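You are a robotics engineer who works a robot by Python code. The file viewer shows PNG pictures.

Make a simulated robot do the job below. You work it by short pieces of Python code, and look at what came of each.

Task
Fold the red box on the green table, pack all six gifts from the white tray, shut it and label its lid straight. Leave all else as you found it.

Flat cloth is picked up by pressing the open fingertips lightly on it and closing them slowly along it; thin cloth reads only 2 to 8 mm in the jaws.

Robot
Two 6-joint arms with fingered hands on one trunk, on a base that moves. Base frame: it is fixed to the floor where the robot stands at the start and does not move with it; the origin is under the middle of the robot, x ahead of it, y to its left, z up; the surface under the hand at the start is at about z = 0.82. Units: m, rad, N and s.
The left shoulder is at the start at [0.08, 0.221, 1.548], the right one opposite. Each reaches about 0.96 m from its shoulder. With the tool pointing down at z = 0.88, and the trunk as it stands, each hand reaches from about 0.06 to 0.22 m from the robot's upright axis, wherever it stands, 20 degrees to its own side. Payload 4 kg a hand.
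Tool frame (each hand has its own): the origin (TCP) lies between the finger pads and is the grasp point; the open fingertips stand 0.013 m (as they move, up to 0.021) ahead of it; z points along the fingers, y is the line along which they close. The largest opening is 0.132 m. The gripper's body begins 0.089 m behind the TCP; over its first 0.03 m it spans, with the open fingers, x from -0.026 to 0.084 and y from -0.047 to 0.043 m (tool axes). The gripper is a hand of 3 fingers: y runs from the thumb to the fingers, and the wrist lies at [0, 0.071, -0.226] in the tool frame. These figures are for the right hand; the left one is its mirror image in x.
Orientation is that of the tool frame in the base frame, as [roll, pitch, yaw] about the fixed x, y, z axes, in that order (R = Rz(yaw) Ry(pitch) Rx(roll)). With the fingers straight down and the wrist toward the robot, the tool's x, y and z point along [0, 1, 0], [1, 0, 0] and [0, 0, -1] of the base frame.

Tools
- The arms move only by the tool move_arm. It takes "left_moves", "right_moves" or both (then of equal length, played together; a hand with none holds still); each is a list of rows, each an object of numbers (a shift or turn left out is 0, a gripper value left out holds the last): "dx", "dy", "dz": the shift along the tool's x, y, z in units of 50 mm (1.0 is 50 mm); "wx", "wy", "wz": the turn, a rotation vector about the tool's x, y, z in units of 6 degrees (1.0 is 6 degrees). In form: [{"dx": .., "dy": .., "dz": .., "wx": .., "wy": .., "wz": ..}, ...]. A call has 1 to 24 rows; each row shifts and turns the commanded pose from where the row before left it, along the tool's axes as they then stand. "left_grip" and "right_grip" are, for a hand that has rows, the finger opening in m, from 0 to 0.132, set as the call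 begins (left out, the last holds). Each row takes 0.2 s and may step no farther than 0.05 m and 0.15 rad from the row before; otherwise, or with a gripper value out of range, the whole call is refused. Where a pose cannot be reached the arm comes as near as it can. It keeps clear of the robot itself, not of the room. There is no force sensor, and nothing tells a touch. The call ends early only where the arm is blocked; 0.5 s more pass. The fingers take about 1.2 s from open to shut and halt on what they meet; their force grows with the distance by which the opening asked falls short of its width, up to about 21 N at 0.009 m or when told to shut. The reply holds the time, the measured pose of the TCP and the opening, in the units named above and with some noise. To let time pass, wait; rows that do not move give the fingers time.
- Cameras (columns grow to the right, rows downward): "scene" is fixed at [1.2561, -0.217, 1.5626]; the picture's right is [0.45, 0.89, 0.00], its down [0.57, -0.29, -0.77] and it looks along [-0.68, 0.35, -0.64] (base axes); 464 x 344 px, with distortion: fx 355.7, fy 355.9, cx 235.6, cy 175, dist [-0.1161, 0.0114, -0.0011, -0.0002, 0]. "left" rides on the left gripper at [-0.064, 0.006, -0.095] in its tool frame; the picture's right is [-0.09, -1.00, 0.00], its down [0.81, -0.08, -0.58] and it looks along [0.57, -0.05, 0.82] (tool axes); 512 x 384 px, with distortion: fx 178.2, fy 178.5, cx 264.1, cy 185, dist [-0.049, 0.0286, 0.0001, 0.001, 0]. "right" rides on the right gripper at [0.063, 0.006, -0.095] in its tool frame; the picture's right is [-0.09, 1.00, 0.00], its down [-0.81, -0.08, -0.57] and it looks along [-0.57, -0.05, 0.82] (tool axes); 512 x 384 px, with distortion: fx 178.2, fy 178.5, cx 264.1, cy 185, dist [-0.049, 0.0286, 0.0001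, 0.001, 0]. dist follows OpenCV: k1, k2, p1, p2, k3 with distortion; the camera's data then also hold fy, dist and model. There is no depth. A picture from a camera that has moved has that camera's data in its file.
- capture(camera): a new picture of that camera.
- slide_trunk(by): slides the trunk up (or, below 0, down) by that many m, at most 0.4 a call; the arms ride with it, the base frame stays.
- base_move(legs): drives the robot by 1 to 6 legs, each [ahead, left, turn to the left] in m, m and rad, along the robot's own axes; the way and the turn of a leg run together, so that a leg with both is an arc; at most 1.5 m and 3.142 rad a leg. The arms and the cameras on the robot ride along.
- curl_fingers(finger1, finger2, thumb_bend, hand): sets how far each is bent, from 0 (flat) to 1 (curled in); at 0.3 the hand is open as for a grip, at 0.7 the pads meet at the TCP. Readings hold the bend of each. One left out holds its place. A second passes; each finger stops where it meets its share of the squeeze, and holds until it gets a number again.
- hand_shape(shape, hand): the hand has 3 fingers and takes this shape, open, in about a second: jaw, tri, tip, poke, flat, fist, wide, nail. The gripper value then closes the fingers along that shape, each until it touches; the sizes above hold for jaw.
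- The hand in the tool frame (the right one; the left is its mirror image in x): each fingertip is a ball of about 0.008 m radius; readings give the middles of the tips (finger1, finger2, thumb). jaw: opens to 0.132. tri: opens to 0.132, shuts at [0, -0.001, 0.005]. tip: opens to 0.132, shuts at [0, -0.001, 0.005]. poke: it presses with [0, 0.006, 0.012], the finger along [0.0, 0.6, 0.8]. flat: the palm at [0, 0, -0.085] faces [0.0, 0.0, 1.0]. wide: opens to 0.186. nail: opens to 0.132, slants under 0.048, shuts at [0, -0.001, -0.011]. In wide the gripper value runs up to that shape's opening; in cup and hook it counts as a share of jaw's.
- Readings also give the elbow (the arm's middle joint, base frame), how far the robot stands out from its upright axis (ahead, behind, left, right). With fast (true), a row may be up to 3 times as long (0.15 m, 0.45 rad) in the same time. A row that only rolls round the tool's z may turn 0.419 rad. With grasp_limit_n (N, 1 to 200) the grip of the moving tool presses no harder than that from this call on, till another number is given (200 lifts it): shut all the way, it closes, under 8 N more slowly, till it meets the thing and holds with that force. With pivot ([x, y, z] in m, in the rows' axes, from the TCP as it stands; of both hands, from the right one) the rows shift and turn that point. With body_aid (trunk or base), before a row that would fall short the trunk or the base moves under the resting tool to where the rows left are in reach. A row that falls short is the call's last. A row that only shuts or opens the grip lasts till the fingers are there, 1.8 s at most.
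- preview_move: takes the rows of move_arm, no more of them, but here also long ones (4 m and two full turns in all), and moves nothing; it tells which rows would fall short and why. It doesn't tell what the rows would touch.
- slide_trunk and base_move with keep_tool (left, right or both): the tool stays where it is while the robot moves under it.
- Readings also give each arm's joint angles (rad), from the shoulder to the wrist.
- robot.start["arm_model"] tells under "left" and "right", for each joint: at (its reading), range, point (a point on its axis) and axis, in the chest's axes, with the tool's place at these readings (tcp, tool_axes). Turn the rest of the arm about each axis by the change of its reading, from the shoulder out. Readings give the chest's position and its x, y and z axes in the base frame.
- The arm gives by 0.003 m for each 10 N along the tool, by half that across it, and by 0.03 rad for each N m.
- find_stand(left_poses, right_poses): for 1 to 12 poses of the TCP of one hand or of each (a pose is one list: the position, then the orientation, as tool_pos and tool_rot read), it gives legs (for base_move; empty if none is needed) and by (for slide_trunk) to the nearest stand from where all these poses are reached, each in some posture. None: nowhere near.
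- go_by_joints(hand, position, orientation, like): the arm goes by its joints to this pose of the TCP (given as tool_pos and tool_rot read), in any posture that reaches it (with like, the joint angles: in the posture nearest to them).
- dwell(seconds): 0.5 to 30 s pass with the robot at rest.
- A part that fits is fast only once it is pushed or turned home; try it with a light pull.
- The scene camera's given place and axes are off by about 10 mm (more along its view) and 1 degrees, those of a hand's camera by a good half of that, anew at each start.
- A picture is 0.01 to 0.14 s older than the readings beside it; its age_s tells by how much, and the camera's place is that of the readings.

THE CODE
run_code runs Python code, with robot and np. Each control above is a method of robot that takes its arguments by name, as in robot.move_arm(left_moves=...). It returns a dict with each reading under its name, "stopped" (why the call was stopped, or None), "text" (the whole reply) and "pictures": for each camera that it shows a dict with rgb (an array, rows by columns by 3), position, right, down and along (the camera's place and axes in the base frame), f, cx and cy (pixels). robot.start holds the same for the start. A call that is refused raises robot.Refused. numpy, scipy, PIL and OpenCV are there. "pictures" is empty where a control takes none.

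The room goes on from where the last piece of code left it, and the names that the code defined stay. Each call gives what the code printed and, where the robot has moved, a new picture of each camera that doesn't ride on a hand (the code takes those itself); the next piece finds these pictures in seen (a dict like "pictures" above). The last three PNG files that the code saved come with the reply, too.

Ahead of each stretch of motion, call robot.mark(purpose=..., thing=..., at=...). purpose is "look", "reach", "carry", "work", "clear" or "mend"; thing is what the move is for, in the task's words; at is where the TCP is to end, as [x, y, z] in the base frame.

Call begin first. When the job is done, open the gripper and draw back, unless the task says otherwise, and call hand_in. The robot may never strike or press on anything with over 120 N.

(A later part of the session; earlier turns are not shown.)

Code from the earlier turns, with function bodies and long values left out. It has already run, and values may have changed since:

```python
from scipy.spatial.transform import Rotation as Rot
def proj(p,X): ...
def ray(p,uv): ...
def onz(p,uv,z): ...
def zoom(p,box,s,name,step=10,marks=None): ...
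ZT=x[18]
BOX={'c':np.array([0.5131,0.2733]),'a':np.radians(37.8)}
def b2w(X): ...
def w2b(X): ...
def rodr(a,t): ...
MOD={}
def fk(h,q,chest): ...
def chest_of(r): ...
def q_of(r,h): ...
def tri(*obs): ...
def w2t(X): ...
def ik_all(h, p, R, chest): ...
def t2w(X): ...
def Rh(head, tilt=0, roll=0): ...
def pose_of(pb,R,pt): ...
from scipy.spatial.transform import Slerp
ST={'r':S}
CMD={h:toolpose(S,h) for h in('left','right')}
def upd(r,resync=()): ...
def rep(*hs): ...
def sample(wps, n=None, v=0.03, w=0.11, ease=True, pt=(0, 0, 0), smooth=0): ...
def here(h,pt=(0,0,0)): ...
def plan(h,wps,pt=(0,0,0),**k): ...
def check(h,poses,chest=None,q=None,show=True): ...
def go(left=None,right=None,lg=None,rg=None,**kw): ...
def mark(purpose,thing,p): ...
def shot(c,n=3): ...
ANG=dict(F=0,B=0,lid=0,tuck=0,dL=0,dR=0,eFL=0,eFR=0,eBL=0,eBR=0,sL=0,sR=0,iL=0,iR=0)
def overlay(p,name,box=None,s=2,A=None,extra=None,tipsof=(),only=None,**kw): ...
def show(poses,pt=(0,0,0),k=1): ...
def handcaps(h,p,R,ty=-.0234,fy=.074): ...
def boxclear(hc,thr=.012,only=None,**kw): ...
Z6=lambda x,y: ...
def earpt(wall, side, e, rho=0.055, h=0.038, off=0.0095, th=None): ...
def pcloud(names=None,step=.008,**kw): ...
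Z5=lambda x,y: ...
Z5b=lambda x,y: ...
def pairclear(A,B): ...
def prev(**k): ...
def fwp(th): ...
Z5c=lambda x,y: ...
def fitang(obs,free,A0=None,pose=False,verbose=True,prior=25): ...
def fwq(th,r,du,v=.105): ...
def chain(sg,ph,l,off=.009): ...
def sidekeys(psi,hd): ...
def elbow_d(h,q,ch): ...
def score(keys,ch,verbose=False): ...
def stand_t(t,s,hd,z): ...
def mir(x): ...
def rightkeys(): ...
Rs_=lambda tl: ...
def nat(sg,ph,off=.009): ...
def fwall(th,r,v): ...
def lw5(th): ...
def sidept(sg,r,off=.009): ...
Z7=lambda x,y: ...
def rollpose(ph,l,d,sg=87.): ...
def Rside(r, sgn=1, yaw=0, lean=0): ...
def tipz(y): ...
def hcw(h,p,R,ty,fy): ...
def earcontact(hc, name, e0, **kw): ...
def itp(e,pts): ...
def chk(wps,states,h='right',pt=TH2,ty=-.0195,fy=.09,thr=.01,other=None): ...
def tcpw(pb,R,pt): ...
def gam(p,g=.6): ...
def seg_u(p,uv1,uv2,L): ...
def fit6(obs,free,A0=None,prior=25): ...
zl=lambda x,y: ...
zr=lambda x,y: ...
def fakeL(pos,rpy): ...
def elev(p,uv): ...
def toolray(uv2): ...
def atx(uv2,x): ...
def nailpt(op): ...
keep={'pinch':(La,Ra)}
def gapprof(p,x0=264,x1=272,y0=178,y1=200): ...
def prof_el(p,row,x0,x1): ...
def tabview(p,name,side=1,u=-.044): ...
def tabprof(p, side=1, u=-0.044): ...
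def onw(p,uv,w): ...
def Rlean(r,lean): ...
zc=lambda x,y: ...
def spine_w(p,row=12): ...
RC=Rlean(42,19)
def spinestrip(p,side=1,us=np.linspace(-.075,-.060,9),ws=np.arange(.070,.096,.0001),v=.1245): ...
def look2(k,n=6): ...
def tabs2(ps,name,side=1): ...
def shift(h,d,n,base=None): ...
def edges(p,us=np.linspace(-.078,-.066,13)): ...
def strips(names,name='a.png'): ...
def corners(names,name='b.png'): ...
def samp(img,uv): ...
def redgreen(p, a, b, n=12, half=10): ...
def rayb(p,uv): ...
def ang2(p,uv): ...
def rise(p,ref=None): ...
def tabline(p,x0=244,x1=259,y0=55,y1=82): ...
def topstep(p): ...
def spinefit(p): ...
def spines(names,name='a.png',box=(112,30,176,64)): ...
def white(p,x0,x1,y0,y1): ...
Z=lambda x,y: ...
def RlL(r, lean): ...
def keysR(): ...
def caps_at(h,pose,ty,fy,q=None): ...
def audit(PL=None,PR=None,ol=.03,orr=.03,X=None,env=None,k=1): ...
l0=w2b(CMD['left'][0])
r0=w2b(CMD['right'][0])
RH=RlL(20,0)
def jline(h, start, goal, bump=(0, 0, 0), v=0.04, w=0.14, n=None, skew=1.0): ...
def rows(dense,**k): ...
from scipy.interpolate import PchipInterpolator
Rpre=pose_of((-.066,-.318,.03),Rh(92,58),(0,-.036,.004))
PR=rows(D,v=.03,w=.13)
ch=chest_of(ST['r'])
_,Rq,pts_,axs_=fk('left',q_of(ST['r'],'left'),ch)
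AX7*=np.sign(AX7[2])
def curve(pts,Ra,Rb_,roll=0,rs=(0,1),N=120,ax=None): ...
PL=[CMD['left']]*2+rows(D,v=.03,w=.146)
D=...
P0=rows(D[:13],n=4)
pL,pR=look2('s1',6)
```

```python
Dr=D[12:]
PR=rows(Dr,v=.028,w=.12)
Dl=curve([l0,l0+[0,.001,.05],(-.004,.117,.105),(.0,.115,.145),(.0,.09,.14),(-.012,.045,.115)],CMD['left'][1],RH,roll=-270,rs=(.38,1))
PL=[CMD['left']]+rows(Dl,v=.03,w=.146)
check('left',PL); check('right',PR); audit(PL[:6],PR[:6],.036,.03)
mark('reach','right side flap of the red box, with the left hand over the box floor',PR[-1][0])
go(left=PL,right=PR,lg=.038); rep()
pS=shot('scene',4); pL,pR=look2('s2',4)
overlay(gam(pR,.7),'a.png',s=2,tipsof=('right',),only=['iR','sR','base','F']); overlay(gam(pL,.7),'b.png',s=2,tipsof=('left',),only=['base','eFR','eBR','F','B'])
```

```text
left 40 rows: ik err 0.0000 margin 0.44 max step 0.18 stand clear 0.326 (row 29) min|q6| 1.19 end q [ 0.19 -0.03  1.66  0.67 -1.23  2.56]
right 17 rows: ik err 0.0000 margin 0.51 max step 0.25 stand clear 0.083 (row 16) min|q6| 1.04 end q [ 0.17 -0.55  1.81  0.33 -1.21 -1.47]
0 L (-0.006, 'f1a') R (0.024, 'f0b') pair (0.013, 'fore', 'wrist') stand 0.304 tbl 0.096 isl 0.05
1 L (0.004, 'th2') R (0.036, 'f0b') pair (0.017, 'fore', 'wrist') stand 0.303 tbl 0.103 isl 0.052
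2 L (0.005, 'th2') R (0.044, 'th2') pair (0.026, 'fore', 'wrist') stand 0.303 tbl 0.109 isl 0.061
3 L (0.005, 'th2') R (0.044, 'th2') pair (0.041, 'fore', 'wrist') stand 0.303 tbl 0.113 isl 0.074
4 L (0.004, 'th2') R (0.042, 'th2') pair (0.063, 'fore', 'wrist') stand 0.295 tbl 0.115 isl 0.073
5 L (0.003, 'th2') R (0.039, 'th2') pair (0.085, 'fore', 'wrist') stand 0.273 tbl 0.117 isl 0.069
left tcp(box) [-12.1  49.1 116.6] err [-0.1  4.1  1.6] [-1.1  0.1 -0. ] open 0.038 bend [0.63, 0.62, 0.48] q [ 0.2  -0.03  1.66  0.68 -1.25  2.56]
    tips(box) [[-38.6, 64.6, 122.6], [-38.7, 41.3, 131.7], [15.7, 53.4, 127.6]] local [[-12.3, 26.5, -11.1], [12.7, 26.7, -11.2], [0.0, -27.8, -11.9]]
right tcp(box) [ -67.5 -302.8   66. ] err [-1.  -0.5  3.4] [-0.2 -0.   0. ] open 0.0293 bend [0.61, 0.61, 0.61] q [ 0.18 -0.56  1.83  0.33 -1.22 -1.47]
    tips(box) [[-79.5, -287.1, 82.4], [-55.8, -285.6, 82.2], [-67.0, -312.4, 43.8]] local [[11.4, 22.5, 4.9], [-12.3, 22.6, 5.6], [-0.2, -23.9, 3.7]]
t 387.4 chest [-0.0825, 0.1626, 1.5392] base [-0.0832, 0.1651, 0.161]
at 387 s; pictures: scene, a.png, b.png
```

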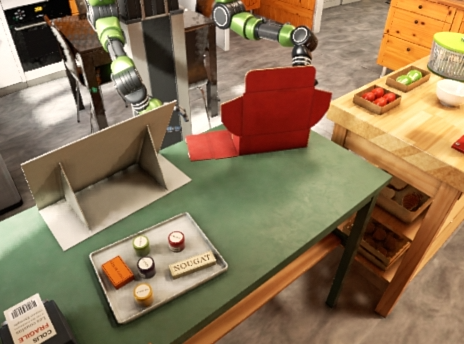

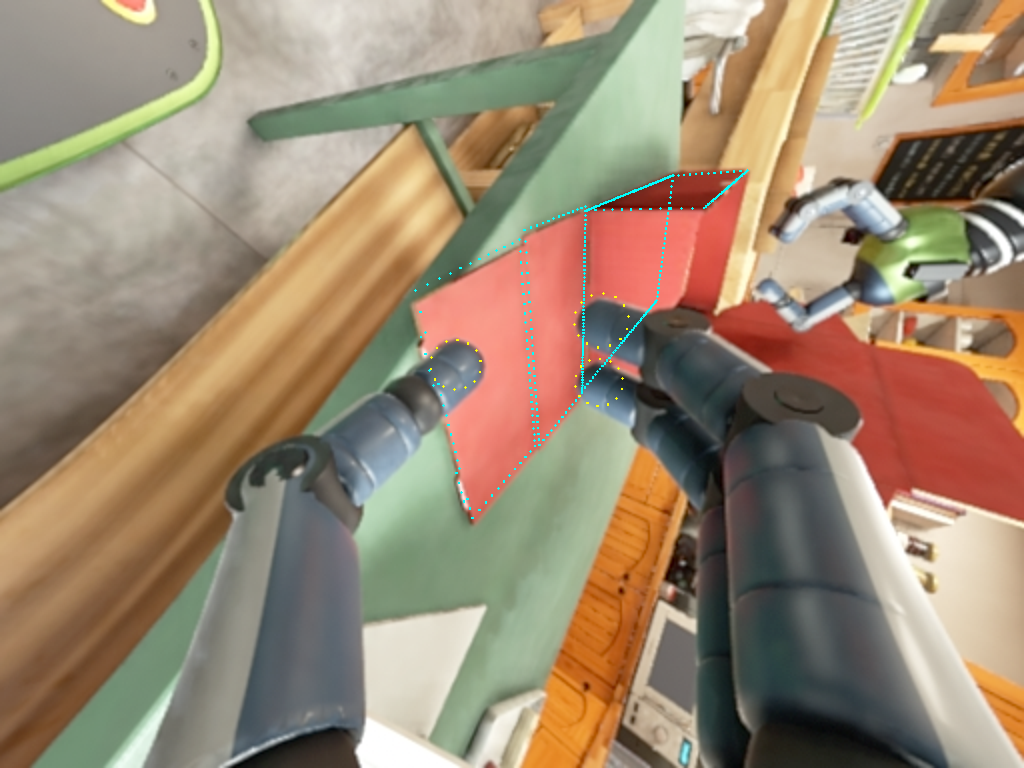

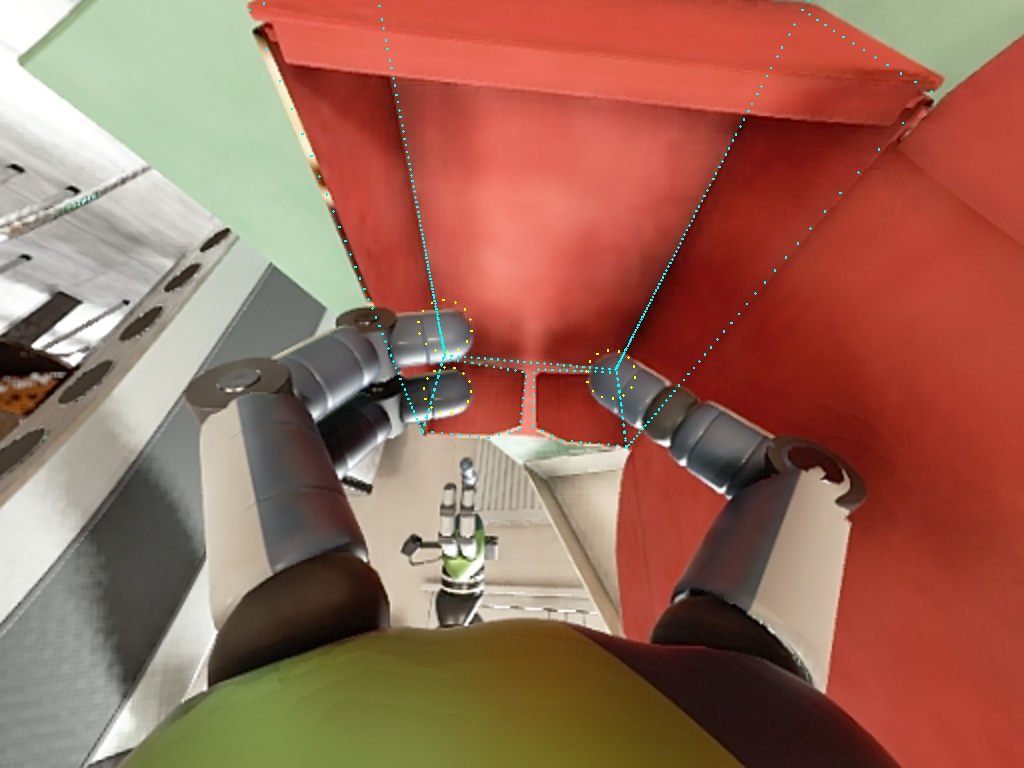

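```python
mark('reach','floor of the red box, to hold it',b2w((0,.005,.012)))
upd(robot.hand_shape(shape='jaw',hand='left')); upd(robot.hand_shape(shape='nail',hand='right'))
RH=RlL(3,0)
D=curve([w2b(CMD['left'][0]),(-.004,.02,.10),(0,.006,.06),(0,.005,.022)],CMD['left'][1],RH,rs=(0,.6))
PL=[CMD['left']]*2+rows(D,v=.02,w=.1); check('left',PL); audit(PL,None,[.12,.09,.06],.055,k=2)
go(left=PL,right=[CMD['right']],lg=.06,rg=.055); rep()
pL,pR=look2('s3',3)
overlay(gam(pR,.7),'a.png',box=(150,60,400,300),s=4,tipsof=('right',),only=['iR','sR','base','F']); overlay(gam(pL,.7),'b.png',s=2,tipsof=('left',),only=['base','eFR','eBR','F','B'])
```

```text
left 10 rows: ik err 0.0000 margin 0.30 max step 0.09 stand clear 0.311 (row 9) min|q6| 0.77 end q [-0.09 -0.09  1.48  0.36 -0.77  2.66]
0 L (0.017, 'f1b') R  pair (0.294, 'f0b', 'f0b') stand 0.066 tbl 0.028 isl 0.129
2 L (0.023, 'th1') R  pair (0.287, 'f0b', 'f1b') stand 0.066 tbl 0.028 isl 0.137
4 L (0.016, 'th1') R  pair (0.264, 'f0b', 'f1b') stand 0.066 tbl 0.028 isl 0.162
6 L (0.013, 'th1') R  pair (0.254, 'f0a', 'f1b') stand 0.066 tbl 0.028 isl 0.172
8 L (0.013, 'th1') R  pair (0.243, 'pack', 'f1b') stand 0.066 tbl 0.028 isl 0.164
9 L (0.007, 'f1b') R  pair (0.241, 'pack', 'f1b') stand 0.066 tbl 0.028 isl 0.163
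left tcp(box) [ 1.4  3.7 24.2] err [ 1.4 -1.3  2.2] [-1.4  0.2 -0.1] open 0.0598 bend [0.52, 0.52, 0.52] q [-0.09 -0.09  1.5   0.38 -0.79  2.65]
    tips(box) [[-37.0, 15.6, 18.3], [-37.0, -8.5, 20.4], [40.6, 2.9, 20.0]] local [[-12.2, 38.4, 5.1], [11.9, 38.3, 4.9], [0.4, -39.2, 4.1]]
right tcp(box) [ -67.6 -303.    66. ] err [-1.  -0.7  3.4] [0.  0.1 0.1] open 0.0554 bend [0.55, 0.56, 0.48] q [ 0.18 -0.56  1.83  0.33 -1.22 -1.47]
    tips(box) [[-79.5, -289.5, 99.1], [-54.8, -288.4, 98.8], [-66.6, -329.0, 38.7]] local [[11.4, 35.5, -5.7], [-13.3, 35.3, -5.4], [0.0, -36.9, -7.6]]
t 393.1 chest [-0.0827, 0.1623, 1.5392] base [-0.0832, 0.1651, 0.161]
at 393 s; pictures: scene, a.png, b.png
```

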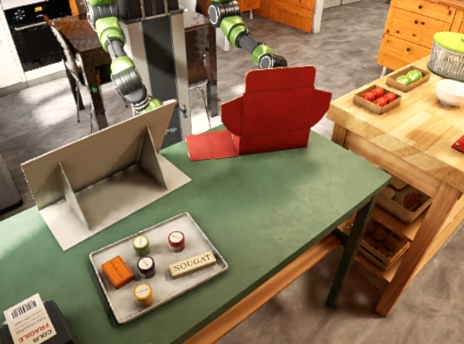

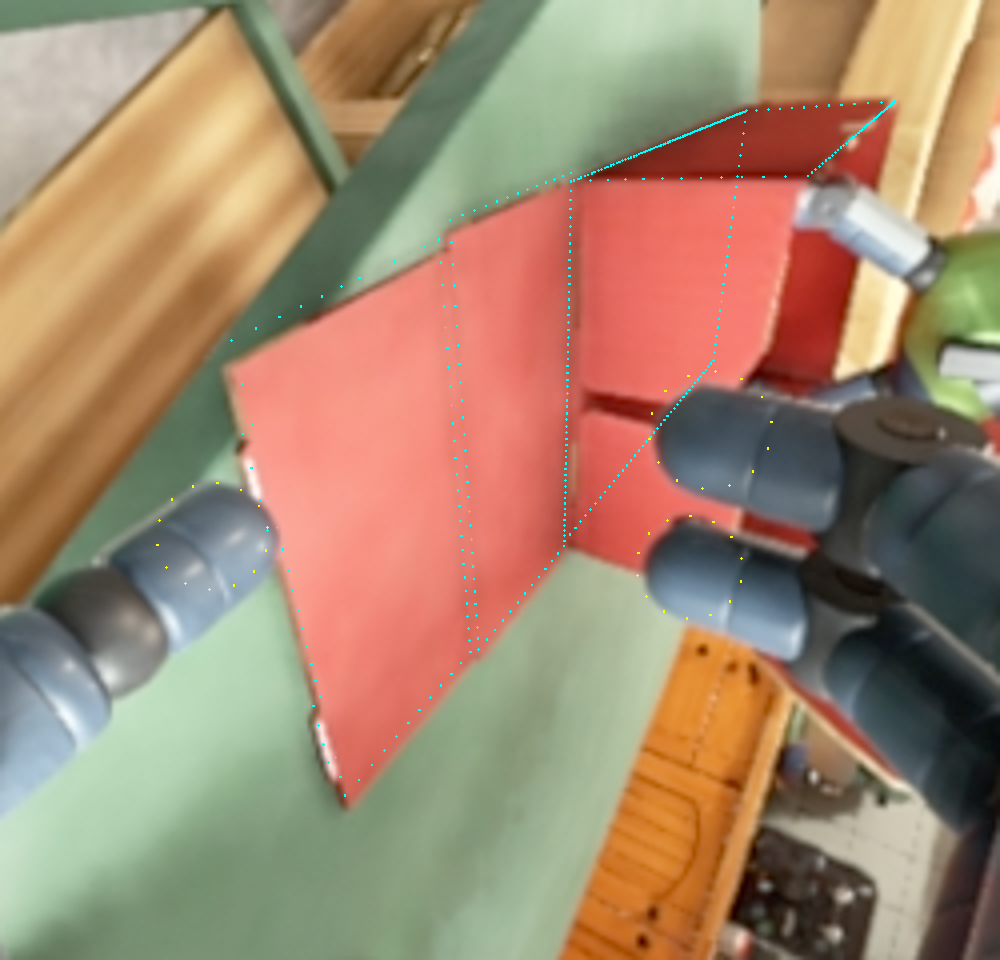

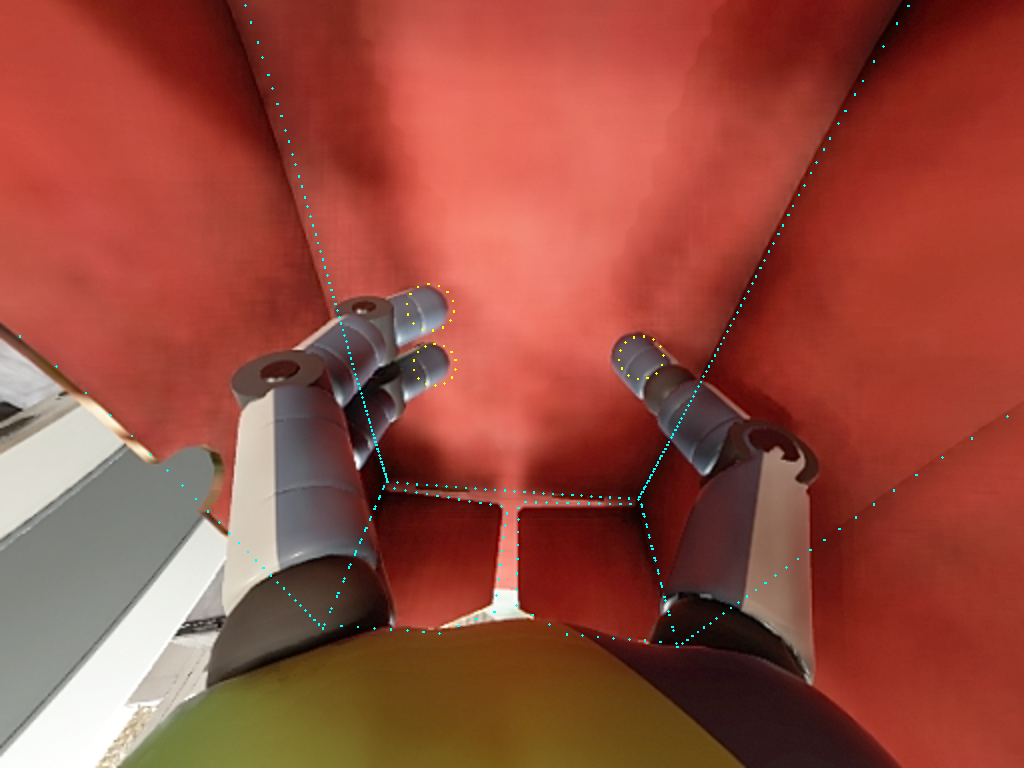

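```python
TN=np.array([0,-.0369,-.0076])
dv=np.array([-.015,-.008,0])
PL=plan('left',[((0,.005,.009),RH)],n=4)
PL+=sample([PL[-1],(b2w(np.array([0,.005,.009])+dv*1.06),RH)],n=5)+[(b2w(np.array([0,.005,.009])+dv),RH)]
print(w2b(here('right',TN)[0]))
PR=plan('right',[((-.075,-.33,.01),Rh(92,56)),((-.077,-.324,-.013),Rh(92,55))],pt=TN,n=10)
check('left',PL); check('right',PR); audit(None,PR,.06,.055,k=3)
mark('work','red box: hold its floor and slide the right flap over the table edge',PL[-1][0])
go(left=PL,right=PR); BOX['c']=b2w(dv)[:2]; rep()
pS=shot('scene',4); pL,pR=look2('s4',4)
overlay(gam(pR,.7),'a.png',box=(150,60,400,300),s=4,tipsof=('right',),only=['iR','sR','base','F'],extra=[t2w([.247,s,ZT]) for s in np.arange(0,.2,.02)]); overlay(gam(pL,.7),'b.png',s=2,tipsof=('left',),only=['base','eFR','eBR','F','B'])
```

```text
[-0.0656 -0.3283  0.0354]
left 10 rows: ik err 0.0000 margin 0.35 max step 0.03 stand clear 0.311 (row 3) min|q6| 0.73 end q [-0.1  -0.12  1.48  0.37 -0.73  2.65]
right 10 rows: ik err 0.0000 margin 0.60 max step 0.02 stand clear 0.063 (row 9) min|q6| 1.08 end q [ 0.05 -0.51  1.66  0.28 -1.08 -1.35]
0 L  R (0.03, 'th2') pair (0.242, 'pack', 'f1b') stand 0.066 tbl 0.026 isl 0.163
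3 L  R (0.024, 'th2') pair (0.247, 'pack', 'f1b') stand 0.066 tbl 0.022 isl 0.163
6 L  R (0.021, 'th2') pair (0.25, 'f0a', 'f1b') stand 0.067 tbl 0.022 isl 0.163
9 L  R (0.024, 'th2') pair (0.247, 'f0a', 'f1b') stand 0.064 tbl 0.021 isl 0.163
left tcp(box) [ 2.   4.7 18.3] err [ 2.  -0.3  9.3] [-0.8 -0.1 -0.2] open 0.058 bend [0.54, 0.52, 0.53] q [-0.1  -0.13  1.51  0.38 -0.76  2.65]
    tips(box) [[-33.1, 16.4, 12.5], [-36.3, -7.4, 14.1], [39.7, 4.8, 13.4]] local [[-12.0, 35.1, 5.0], [11.9, 38.3, 4.9], [-0.6, -37.7, 4.9]]
right tcp(box) [ -63.8 -289.9   12.8] err [-0.8 -1.3 -0.1] [ 0.   0.4 -0. ] open 0.0554 bend [0.55, 0.56, 0.48] q [ 0.06 -0.52  1.67  0.28 -1.08 -1.37]
    tips(box) [[-75.5, -274.7, 45.2], [-50.8, -273.7, 44.7], [-63.0, -317.3, -13.1]] local [[11.4, 35.5, -5.7], [-13.3, 35.3, -5.4], [0.0, -36.9, -7.6]]
t 395.6 chest [-0.0822, 0.1608, 1.5406] base [-0.0832, 0.1651, 0.161]
at 396 s; pictures: scene, a.png, b.png
```

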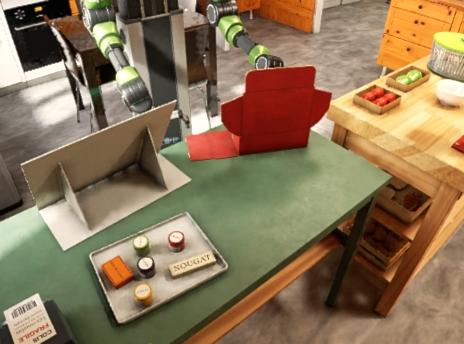

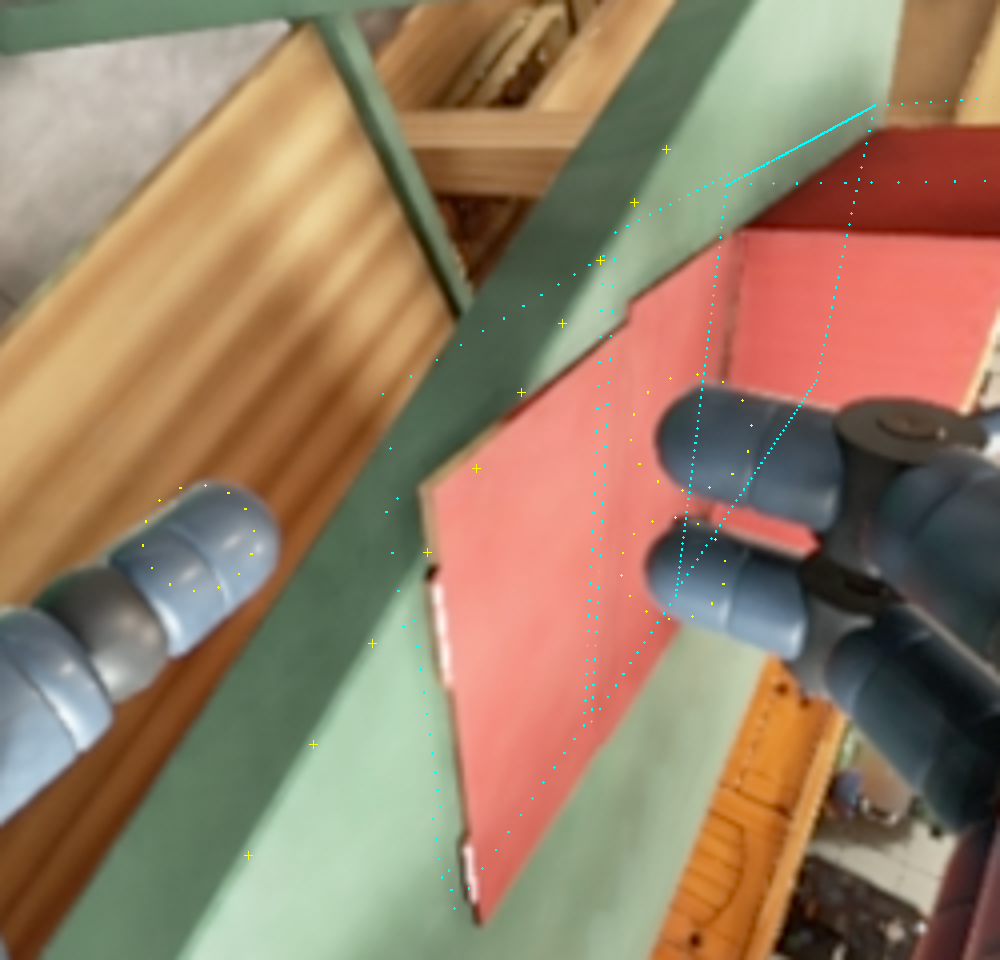

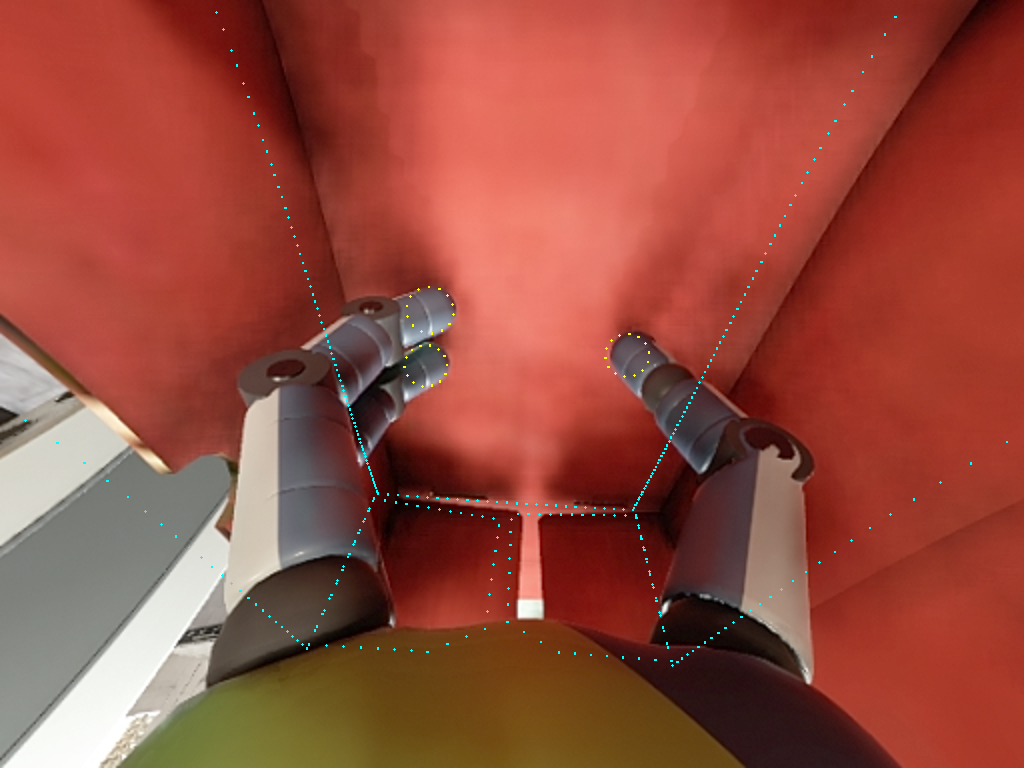

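```python
BOX['c']=b2w(-dv)[:2]
pR=shot('right',8)
overlay(gam(pR,.7),'a.png',box=(190,120,320,250),s=8,tipsof=('right',),only=['iR','sR'],extra=[t2w([.247,s,ZT]) for s in np.arange(0,.2,.01)])
print(w2b(here('right',TN)[0]),w2b(CMD['left'][0])); rep()
c=keep['s3'][1]; 
print('corner tri',w2b(tri([(pR,(255.2,182)),(c,(206.2,152))])) if False else '')
```

```text
[-0.077 -0.324 -0.013] [-0.015 -0.003  0.009]
left tcp(box) [-13.   -3.3  18.3] err [ 2.  -0.3  9.3] [-0.8 -0.1 -0.2] open 0.058 bend [0.54, 0.52, 0.53] q [-0.1  -0.13  1.51  0.38 -0.76  2.65]
    tips(box) [[-48.1, 8.4, 12.5], [-51.3, -15.4, 14.1], [24.7, -3.2, 13.4]] local [[-12.0, 35.1, 5.0], [11.9, 38.3, 4.9], [-0.6, -37.7, 4.9]]
right tcp(box) [ -78.8 -297.9   12.8] err [-0.8 -1.3 -0.1] [ 0.   0.4 -0. ] open 0.0554 bend [0.55, 0.56, 0.48] q [ 0.06 -0.52  1.67  0.28 -1.08 -1.37]
    tips(box) [[-90.5, -282.7, 45.2], [-65.8, -281.7, 44.7], [-78.0, -325.3, -13.1]] local [[11.4, 35.5, -5.7], [-13.3, 35.3, -5.4], [0.0, -36.9, -7.6]]
t 395.6 chest [-0.0822, 0.1608, 1.5406] base [-0.0832, 0.1651, 0.161]
corner tri 
at 396 s; pictures: a.png
```

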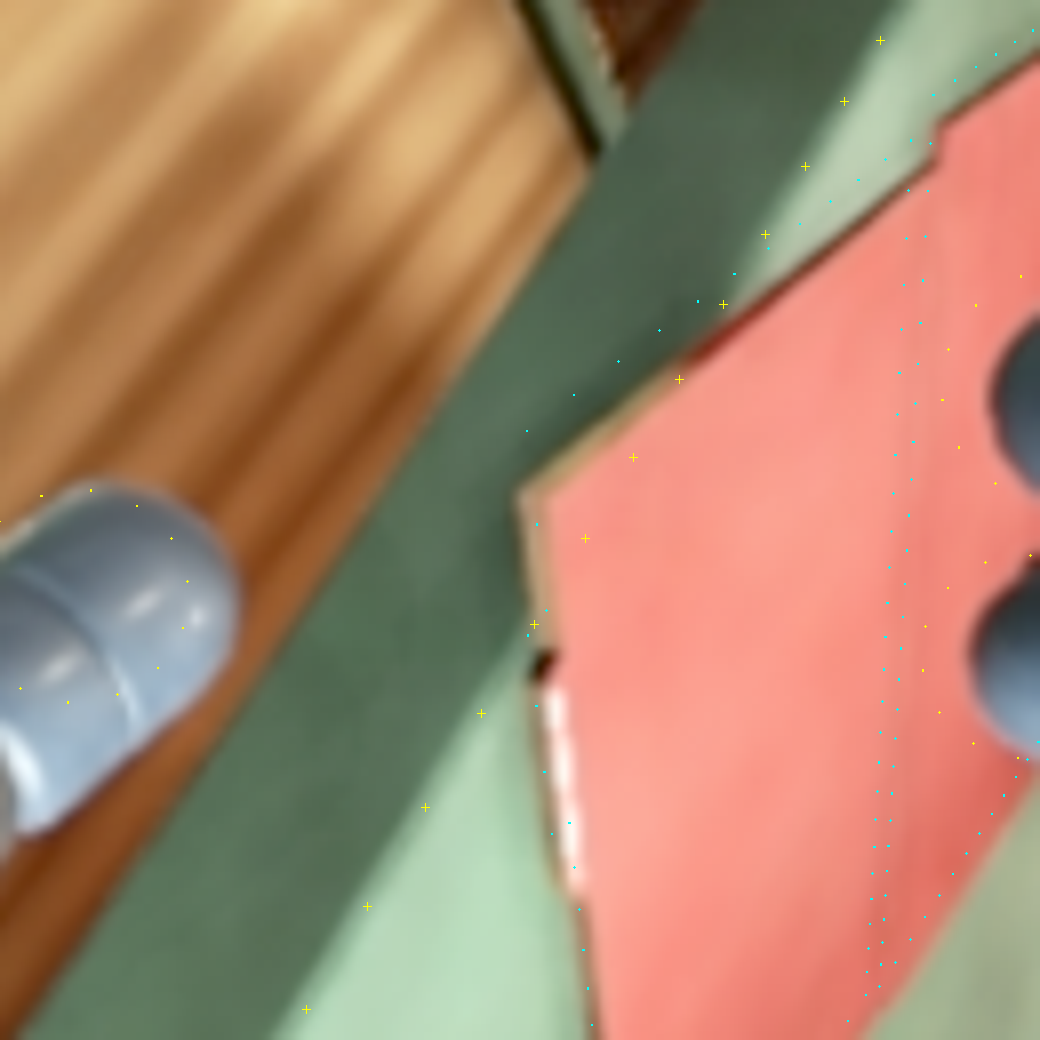

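```python
Zs=lambda x,y:(190+x/8-.5,120+y/8-.5)
print(pR['r'].keys())
print('corner',onw(pR,[Zs(547,500)],.003),'spine step',onw(pR,[Zs(937,163)],.003),'tab ends',onw(pR,[Zs(555,685),Zs(577,890)],.003))
E=onz(pR,[Zs(722,292),Zs(505,660),Zs(300,995)],ZT-.001); print('edge t',np.round(w2t(E)[:,0],4),'corner t',w2t(onz(pR,[Zs(547,500)],ZT+.003)))
# camera pose against the commanded tool pose
p,R=CMD['right']; print('cam in commanded tool frame',np.round((pR['position']-p)@R*1000,1),' s3:',)
ball=p+R@TN; print('ball by command',proj(pR,ball),'seen',Zs(135,590))
c,d=ray(pR,[Zs(135,590)]); X=c+d[0]*np.linalg.norm(ball-c); print('ball seen at',np.round(w2b(X)*1000,1),'cmd',np.round(w2b(ball)*1000,1))
```

```text
dict_keys(['stopped', 'taken'])
corner [[ -71.4 -288.7    3. ]] spine step [[ -76.4 -207.     3. ]] tab ends [[ -51.4 -290.4    3. ]
 [ -23.3 -290.4    3. ]]
edge t [0.247  0.2473 0.2464] corner t [[0.234  0.0671 0.8223]]
cam in commanded tool frame [ 62.6   7.7 -93.3]  s3:
ball by command [201.6765 194.2791] seen (206.375, 193.25)
ball seen at [ -76.8 -321.6  -11.5] cmd [ -77. -324.  -13.]
at 396 s; pictures: none, as the robot has not moved
```

```python
W=[((-.0725,-.303,-.0135),Rh(92,55)),((-.0705,-.2895,-.013),Rh(92,55))]
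P1=plan('right',W,pt=TN,n=5)
W2=[((-.0705,-.2895,-.013),55),((-.070,-.289,-.003),55),((-.0695,-.288,.006),55),((-.066,-.284,.014),55),((-.058,-.275,.028),55)]
P2=sample([(b2w(p),Rh(92,t)) for p,t in W2],pt=TN,n=7)
check('right',P1+P2); show(P1+P2,TN)
mark('reach','right side flap of the red box',P1[-1][0])
go(right=P1); a=shot('right',2)
overlay(gam(a,.7),'a.png',box=(150,120,320,260),s=6,tipsof=('right',),only=[]); rep('right')
```

```text
right 12 rows: ik err 0.0000 margin 0.65 max step 0.05 stand clear 0.062 (row 0) min|q6| 1.05 end q [-0.17 -0.47  1.76  0.24 -1.17 -1.09]
[[-76, -320, -13], [-74, -312, -13], [-72, -302, -13], [-71, -294, -13], [-70, -290, -13], [-70, -289, -9], [-70, -289, -2], [-69, -288, 6], [-66, -284, 13], [-63, -280, 20], [-60, -277, 25], [-58, -275, 28]]
right tcp(box) [ -71.  -262.4   13.6] err [ 0.5 -0.3  0.7] [ 0.   0.4 -0.2] open 0.0554 bend [0.55, 0.56, 0.48] q [-0.12 -0.47  1.64  0.26 -1.06 -1.18]
    tips(box) [[-82.6, -247.1, 46.0], [-57.9, -246.2, 45.5], [-70.3, -289.8, -12.3]] local [[11.4, 35.5, -5.7], [-13.3, 35.3, -5.4], [0.0, -36.9, -7.6]]
t 397.1 chest [-0.0817, 0.1605, 1.5406] base [-0.0832, 0.1651, 0.161]
at 397 s; pictures: scene, a.png
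```

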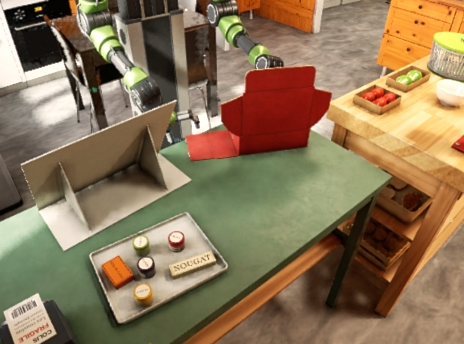

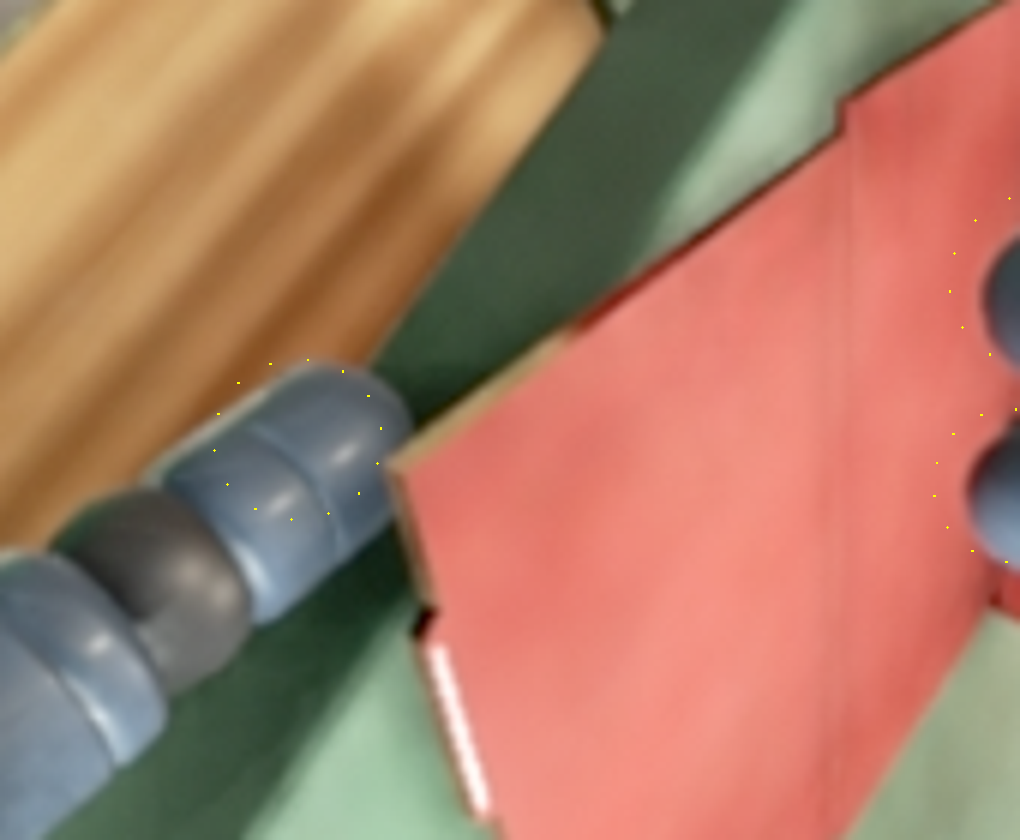

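```python
W3=[((-.052,*chain(15,5,.066)),55),((-.046,*chain(27,11,.064)),55)]
P2=sample([(b2w(p),Rh(92,t)) for p,t in W2]+[(b2w(mir(p)),Rh(92,t)) for p,t in W3],pt=TN,v=.013)
check('right',P2); show(P2,TN)
mark('work','right side flap of the red box',P2[-1][0])
go(right=P2); rep()
pS=shot('scene',3); pL,pR=look2('s5',3)
overlay(gam(pR,.7),'a.png',s=2,tipsof=('right',),only=['sR','iR','F'],sR=27,iR=11); overlay(gam(pS,.8),'b.png',box=(150,50,350,180),s=5,only=['sR','iR','B'],sR=27,iR=11)
```

```text
right 10 rows: ik err 0.0000 margin 0.67 max step 0.04 stand clear 0.071 (row 0) min|q6| 1.07 end q [-0.22 -0.45  1.89  0.22 -1.3  -1.01]
[[-70, -289, -8], [-70, -288, 2], [-67, -285, 12], [-62, -280, 21], [-57, -275, 29], [-52, -272, 39], [-50, -267, 49], [-48, -263, 59], [-47, -259, 68], [-46, -257, 73]]
left tcp(box) [-16.3  -3.6  18.5] err [-1.3 -0.6  9.5] [-0.6  0.3 -0.2] open 0.0574 bend [0.49, 0.52, 0.54] q [-0.1  -0.13  1.52  0.37 -0.76  2.66]
    tips(box) [[-57.9, 8.7, 14.3], [-53.9, -15.7, 14.8], [17.7, -3.7, 14.7]] local [[-12.4, 41.6, 3.7], [12.0, 37.5, 4.7], [-0.2, -34.1, 3.6]]
right tcp(box) [ -46.7 -230.4   99.1] err [ 0.3 -0.9  0.5] [-0.2  0.1 -0.1] open 0.0549 bend [0.55, 0.56, 0.48] q [-0.2  -0.46  1.9   0.22 -1.31 -1.03]
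    tips(box) [[-58.6, -215.0, 131.4], [-33.9, -214.0, 131.0], [-45.7, -257.0, 74.4]] local [[11.4, 35.5, -5.7], [-13.3, 35.3, -5.4], [-0.1, -35.5, -7.5]]
t 400.2 chest [-0.0839, 0.161, 1.5397] base [-0.0832, 0.1651, 0.161]
at 400 s; pictures: scene, a.png, b.png
```

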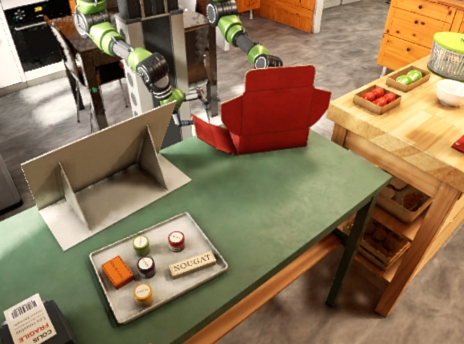

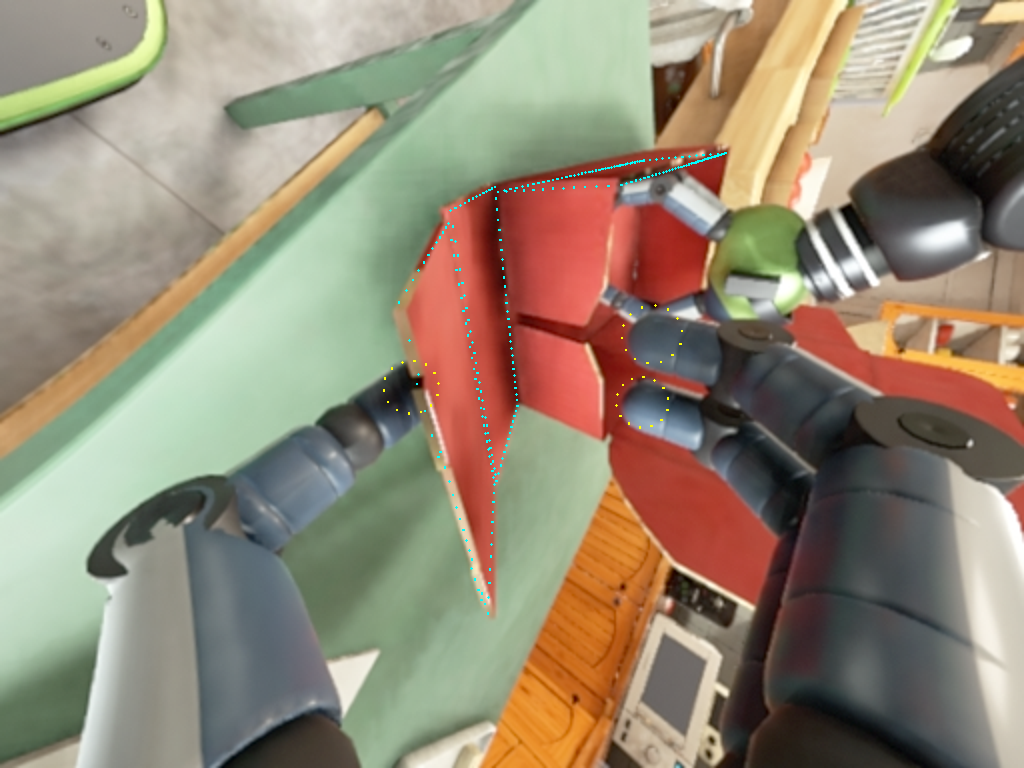

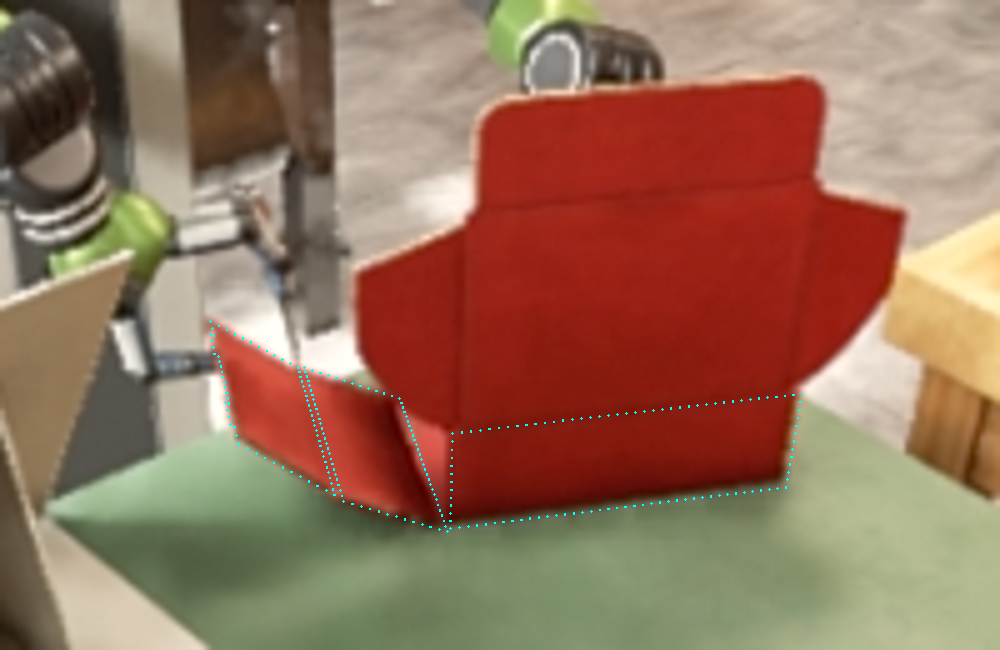

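```python
pR=shot('right',6); pS=shot('scene',6)
overlay(gam(pR,.7),'a.png',box=(180,60,420,330),s=4,sR=27,iR=12,only=['dR','B','eBR','eFR','iR','sR','F'])
overlay(gam(pL,.7),'b.png',s=2,sR=27,iR=12,only=['base','B','eBR','eFR','F','lid'])
```

```text
at 400 s; pictures: a.png, b.png
```

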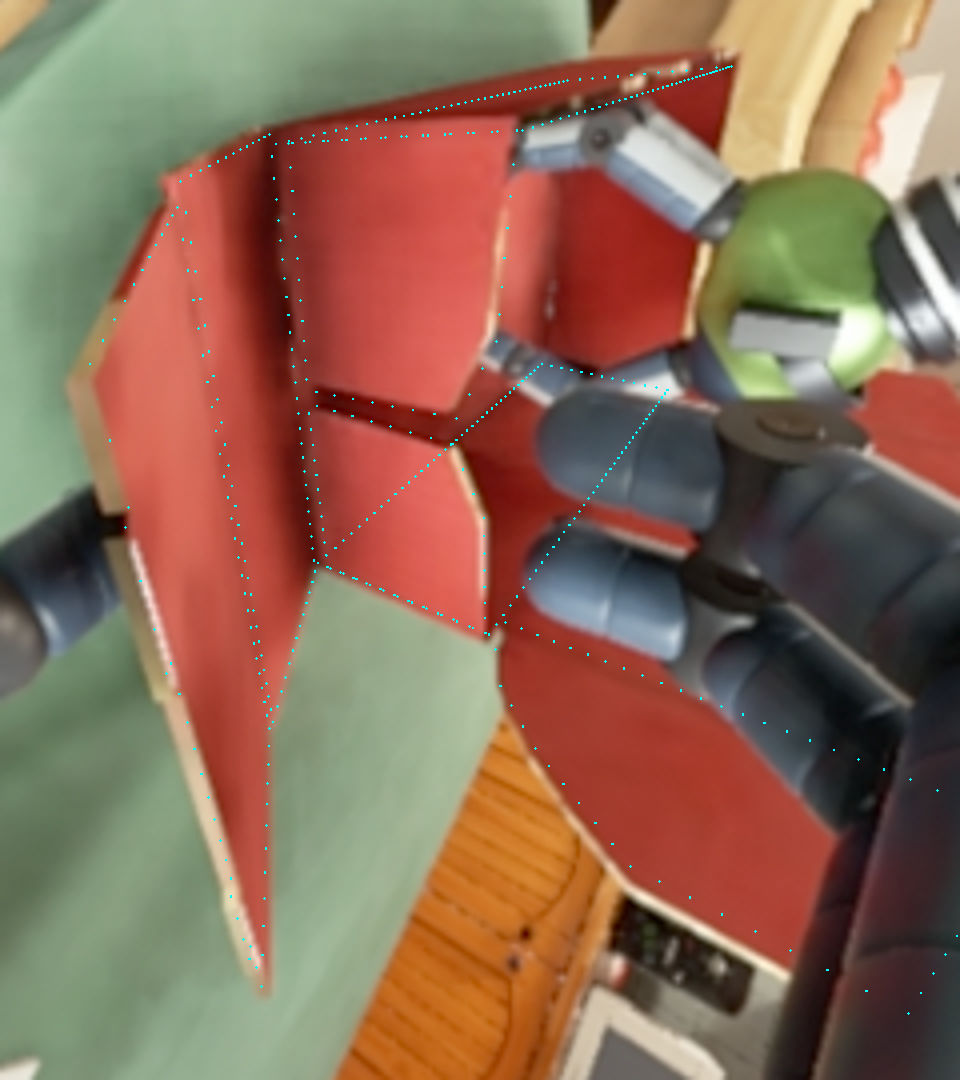

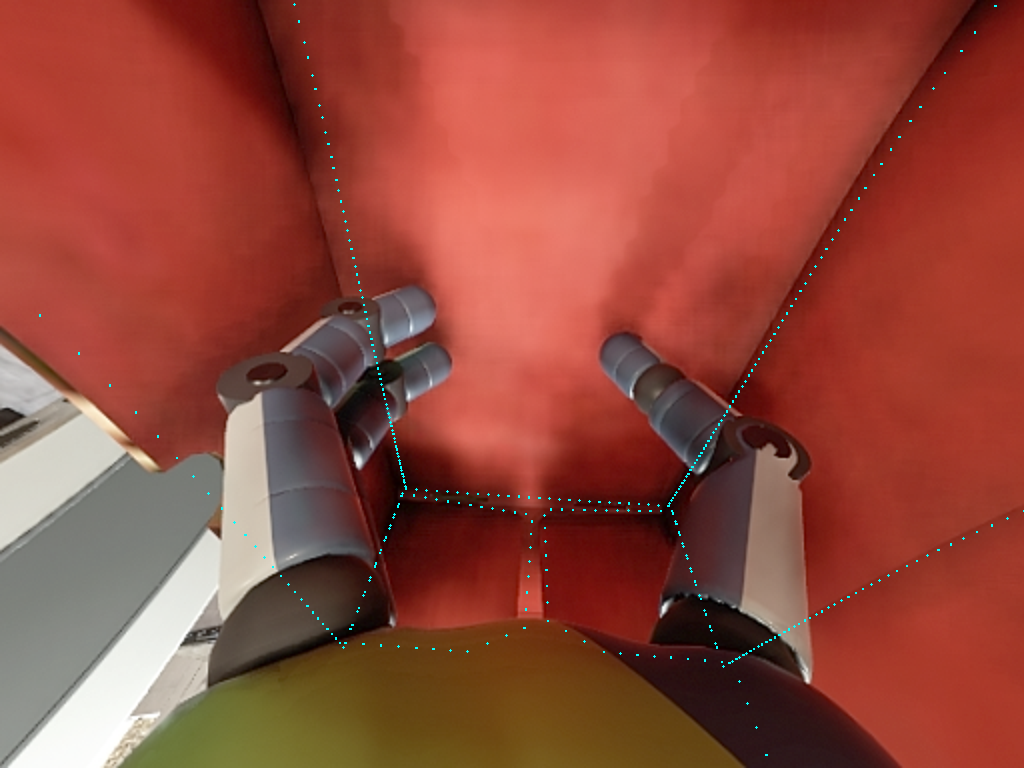

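```python
ANG.update(F=85.5)
S3=[(-.040,45,21,.061,56),(-.028,62,30,.051,63),(-.014,73,35,.036,72),(-.004,78,34,.018,80)]
W=[(mir((u,*chain(sg,ph,l))),Rh(91,t)) for u,sg,ph,l,t in S3]+[(mir((0,*sidept(81,.077))),Rh(90,84))]
P=plan('right',W,pt=TN,v=.018,w=.09,smooth=1); check('right',P); show(P,TN); audit(None,P,.06,.055,k=4)
for (pb,R),(sg,ph) in zip(W,[(45,21),(62,30),(73,35),(78,34),(81,28)]):
    p,_=pose_of(pb,R,TN); hc=handcaps('right',p,R,-.0369,.0355); print(sg,boxclear(hc,.012,sR=sg,iR=ph),'tips',np.round(w2b(p+R@[0,.0355,-.0055])*1000))
```

```text
right 13 rows: ik err 0.0000 margin 0.60 max step 0.12 stand clear 0.038 (row 12) min|q6| 0.93 end q [-0.19 -0.26  1.51  0.79 -0.93 -1.35]
[[-45, -250, 80], [-44, -241, 89], [-42, -230, 101], [-40, -218, 112], [-36, -203, 119], [-32, -187, 124], [-27, -172, 126], [-21, -158, 124], [-14, -148, 118], [-8, -144, 109], [-4, -143, 97], [-1, -144, 85], [0, -145, 76]]
0 L  R (0.064, 'th2') pair (0.143, 'pack', 'f1b') stand 0.081 tbl 0.064 isl 0.165
4 L  R (0.065, 'th2') pair (0.103, 'wrist', 'f0b') stand 0.101 tbl 0.104 isl 0.165
8 L  R (0.033, 'th2') pair (0.071, 'pack', 'f0b') stand 0.083 tbl 0.098 isl 0.165
12 L  R (0.002, 'th2') pair (0.071, 'pack', 'f0b') stand 0.045 tbl 0.048 isl 0.165
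45 [('th2', 'iR', -5)] tips [ -41. -175.  173.]
62 [('th2', 'iR', -7)] tips [ -29. -136.  192.]
73 [('th2', 'iR', -7)] tips [ -14. -121.  189.]
78 [('th2', 'sR', 12), ('th2', 'iR', -8), ('f0b', 'iR', 9), ('f1b', 'iR', 9)] tips [  -4. -128.  176.]
81 [('th2', 'eFR', 2), ('th2', 'eBR', 3), ('th2', 'sR', -7), ('th2', 'iR', 3), ('f0b', 'iR', 0), ('f1b', 'iR', 0)] tips [  -0. -136.  147.]
at 400 s; pictures: none, as the robot has not moved
```

```python
S3=[(-.040,45,21,.061,57),(-.028,62,30,.051,66),(-.014,73,35,.036,77),(-.004,78,34,.018,86)]
W=[(mir((u,*chain(sg,ph,l))),Rh(91,t)) for u,sg,ph,l,t in S3]+[(mir((0,*sidept(80,.077))),Rh(90,89))]
P=plan('right',W,pt=TN,v=.016,w=.08,smooth=1); check('right',P); prev(right=P)
mark('work','right side wall of the red box',P[-1][0])
go(right=P); rep()
pS=shot('scene',3); pL,pR=look2('s6',3); kw=dict(sR=82,iR=24,eFR=87,eBR=87)
overlay(gam(pR,.7),'a.png',s=2,tipsof=('right',),only=['sR','iR','F'],**kw); overlay(gam(pS,.8),'b.png',box=(150,50,350,180),s=5,only=['sR','iR','B'],**kw); overlay(gam(pL,.7),'c.png',s=2,only=['base','eBR','eFR','F','iR'],**kw)
```

```text
right 15 rows: ik err 0.0000 margin 0.60 max step 0.13 stand clear 0.035 (row 14) min|q6| 0.91 end q [-0.15 -0.25  1.44  0.94 -0.91 -1.51]
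every row is in reach
right 
left tcp(box) [-16.2  -3.6  18.7] err [-1.2 -0.6  9.7] [-0.6  0.3 -0.2] open 0.0574 bend [0.49, 0.52, 0.54] q [-0.1  -0.13  1.52  0.37 -0.76  2.66]
    tips(box) [[-58.2, 8.6, 12.4], [-53.8, -15.7, 14.9], [17.8, -3.7, 14.9]] local [[-12.4, 42.0, 5.7], [12.0, 37.5, 4.7], [-0.2, -34.1, 3.6]]
right tcp(box) [   2.3 -139.6  110.5] err [ 2.3 -1.1 -1.4] [-0.  -0.   0.1] open 0.055 bend [0.55, 0.56, 0.48] q [-0.13 -0.26  1.45  0.94 -0.92 -1.52]
    tips(box) [[-9.4, -144.1, 147.2], [15.6, -144.3, 145.9], [2.4, -147.7, 75.1]] local [[11.7, 36.6, -5.2], [-13.3, 35.3, -5.4], [-0.1, -35.5, -7.5]]
t 403.8 chest [-0.0836, 0.1611, 1.5397] base [-0.0832, 0.1651, 0.161]
at 404 s; pictures: scene, a.png, b.png, c.png
```

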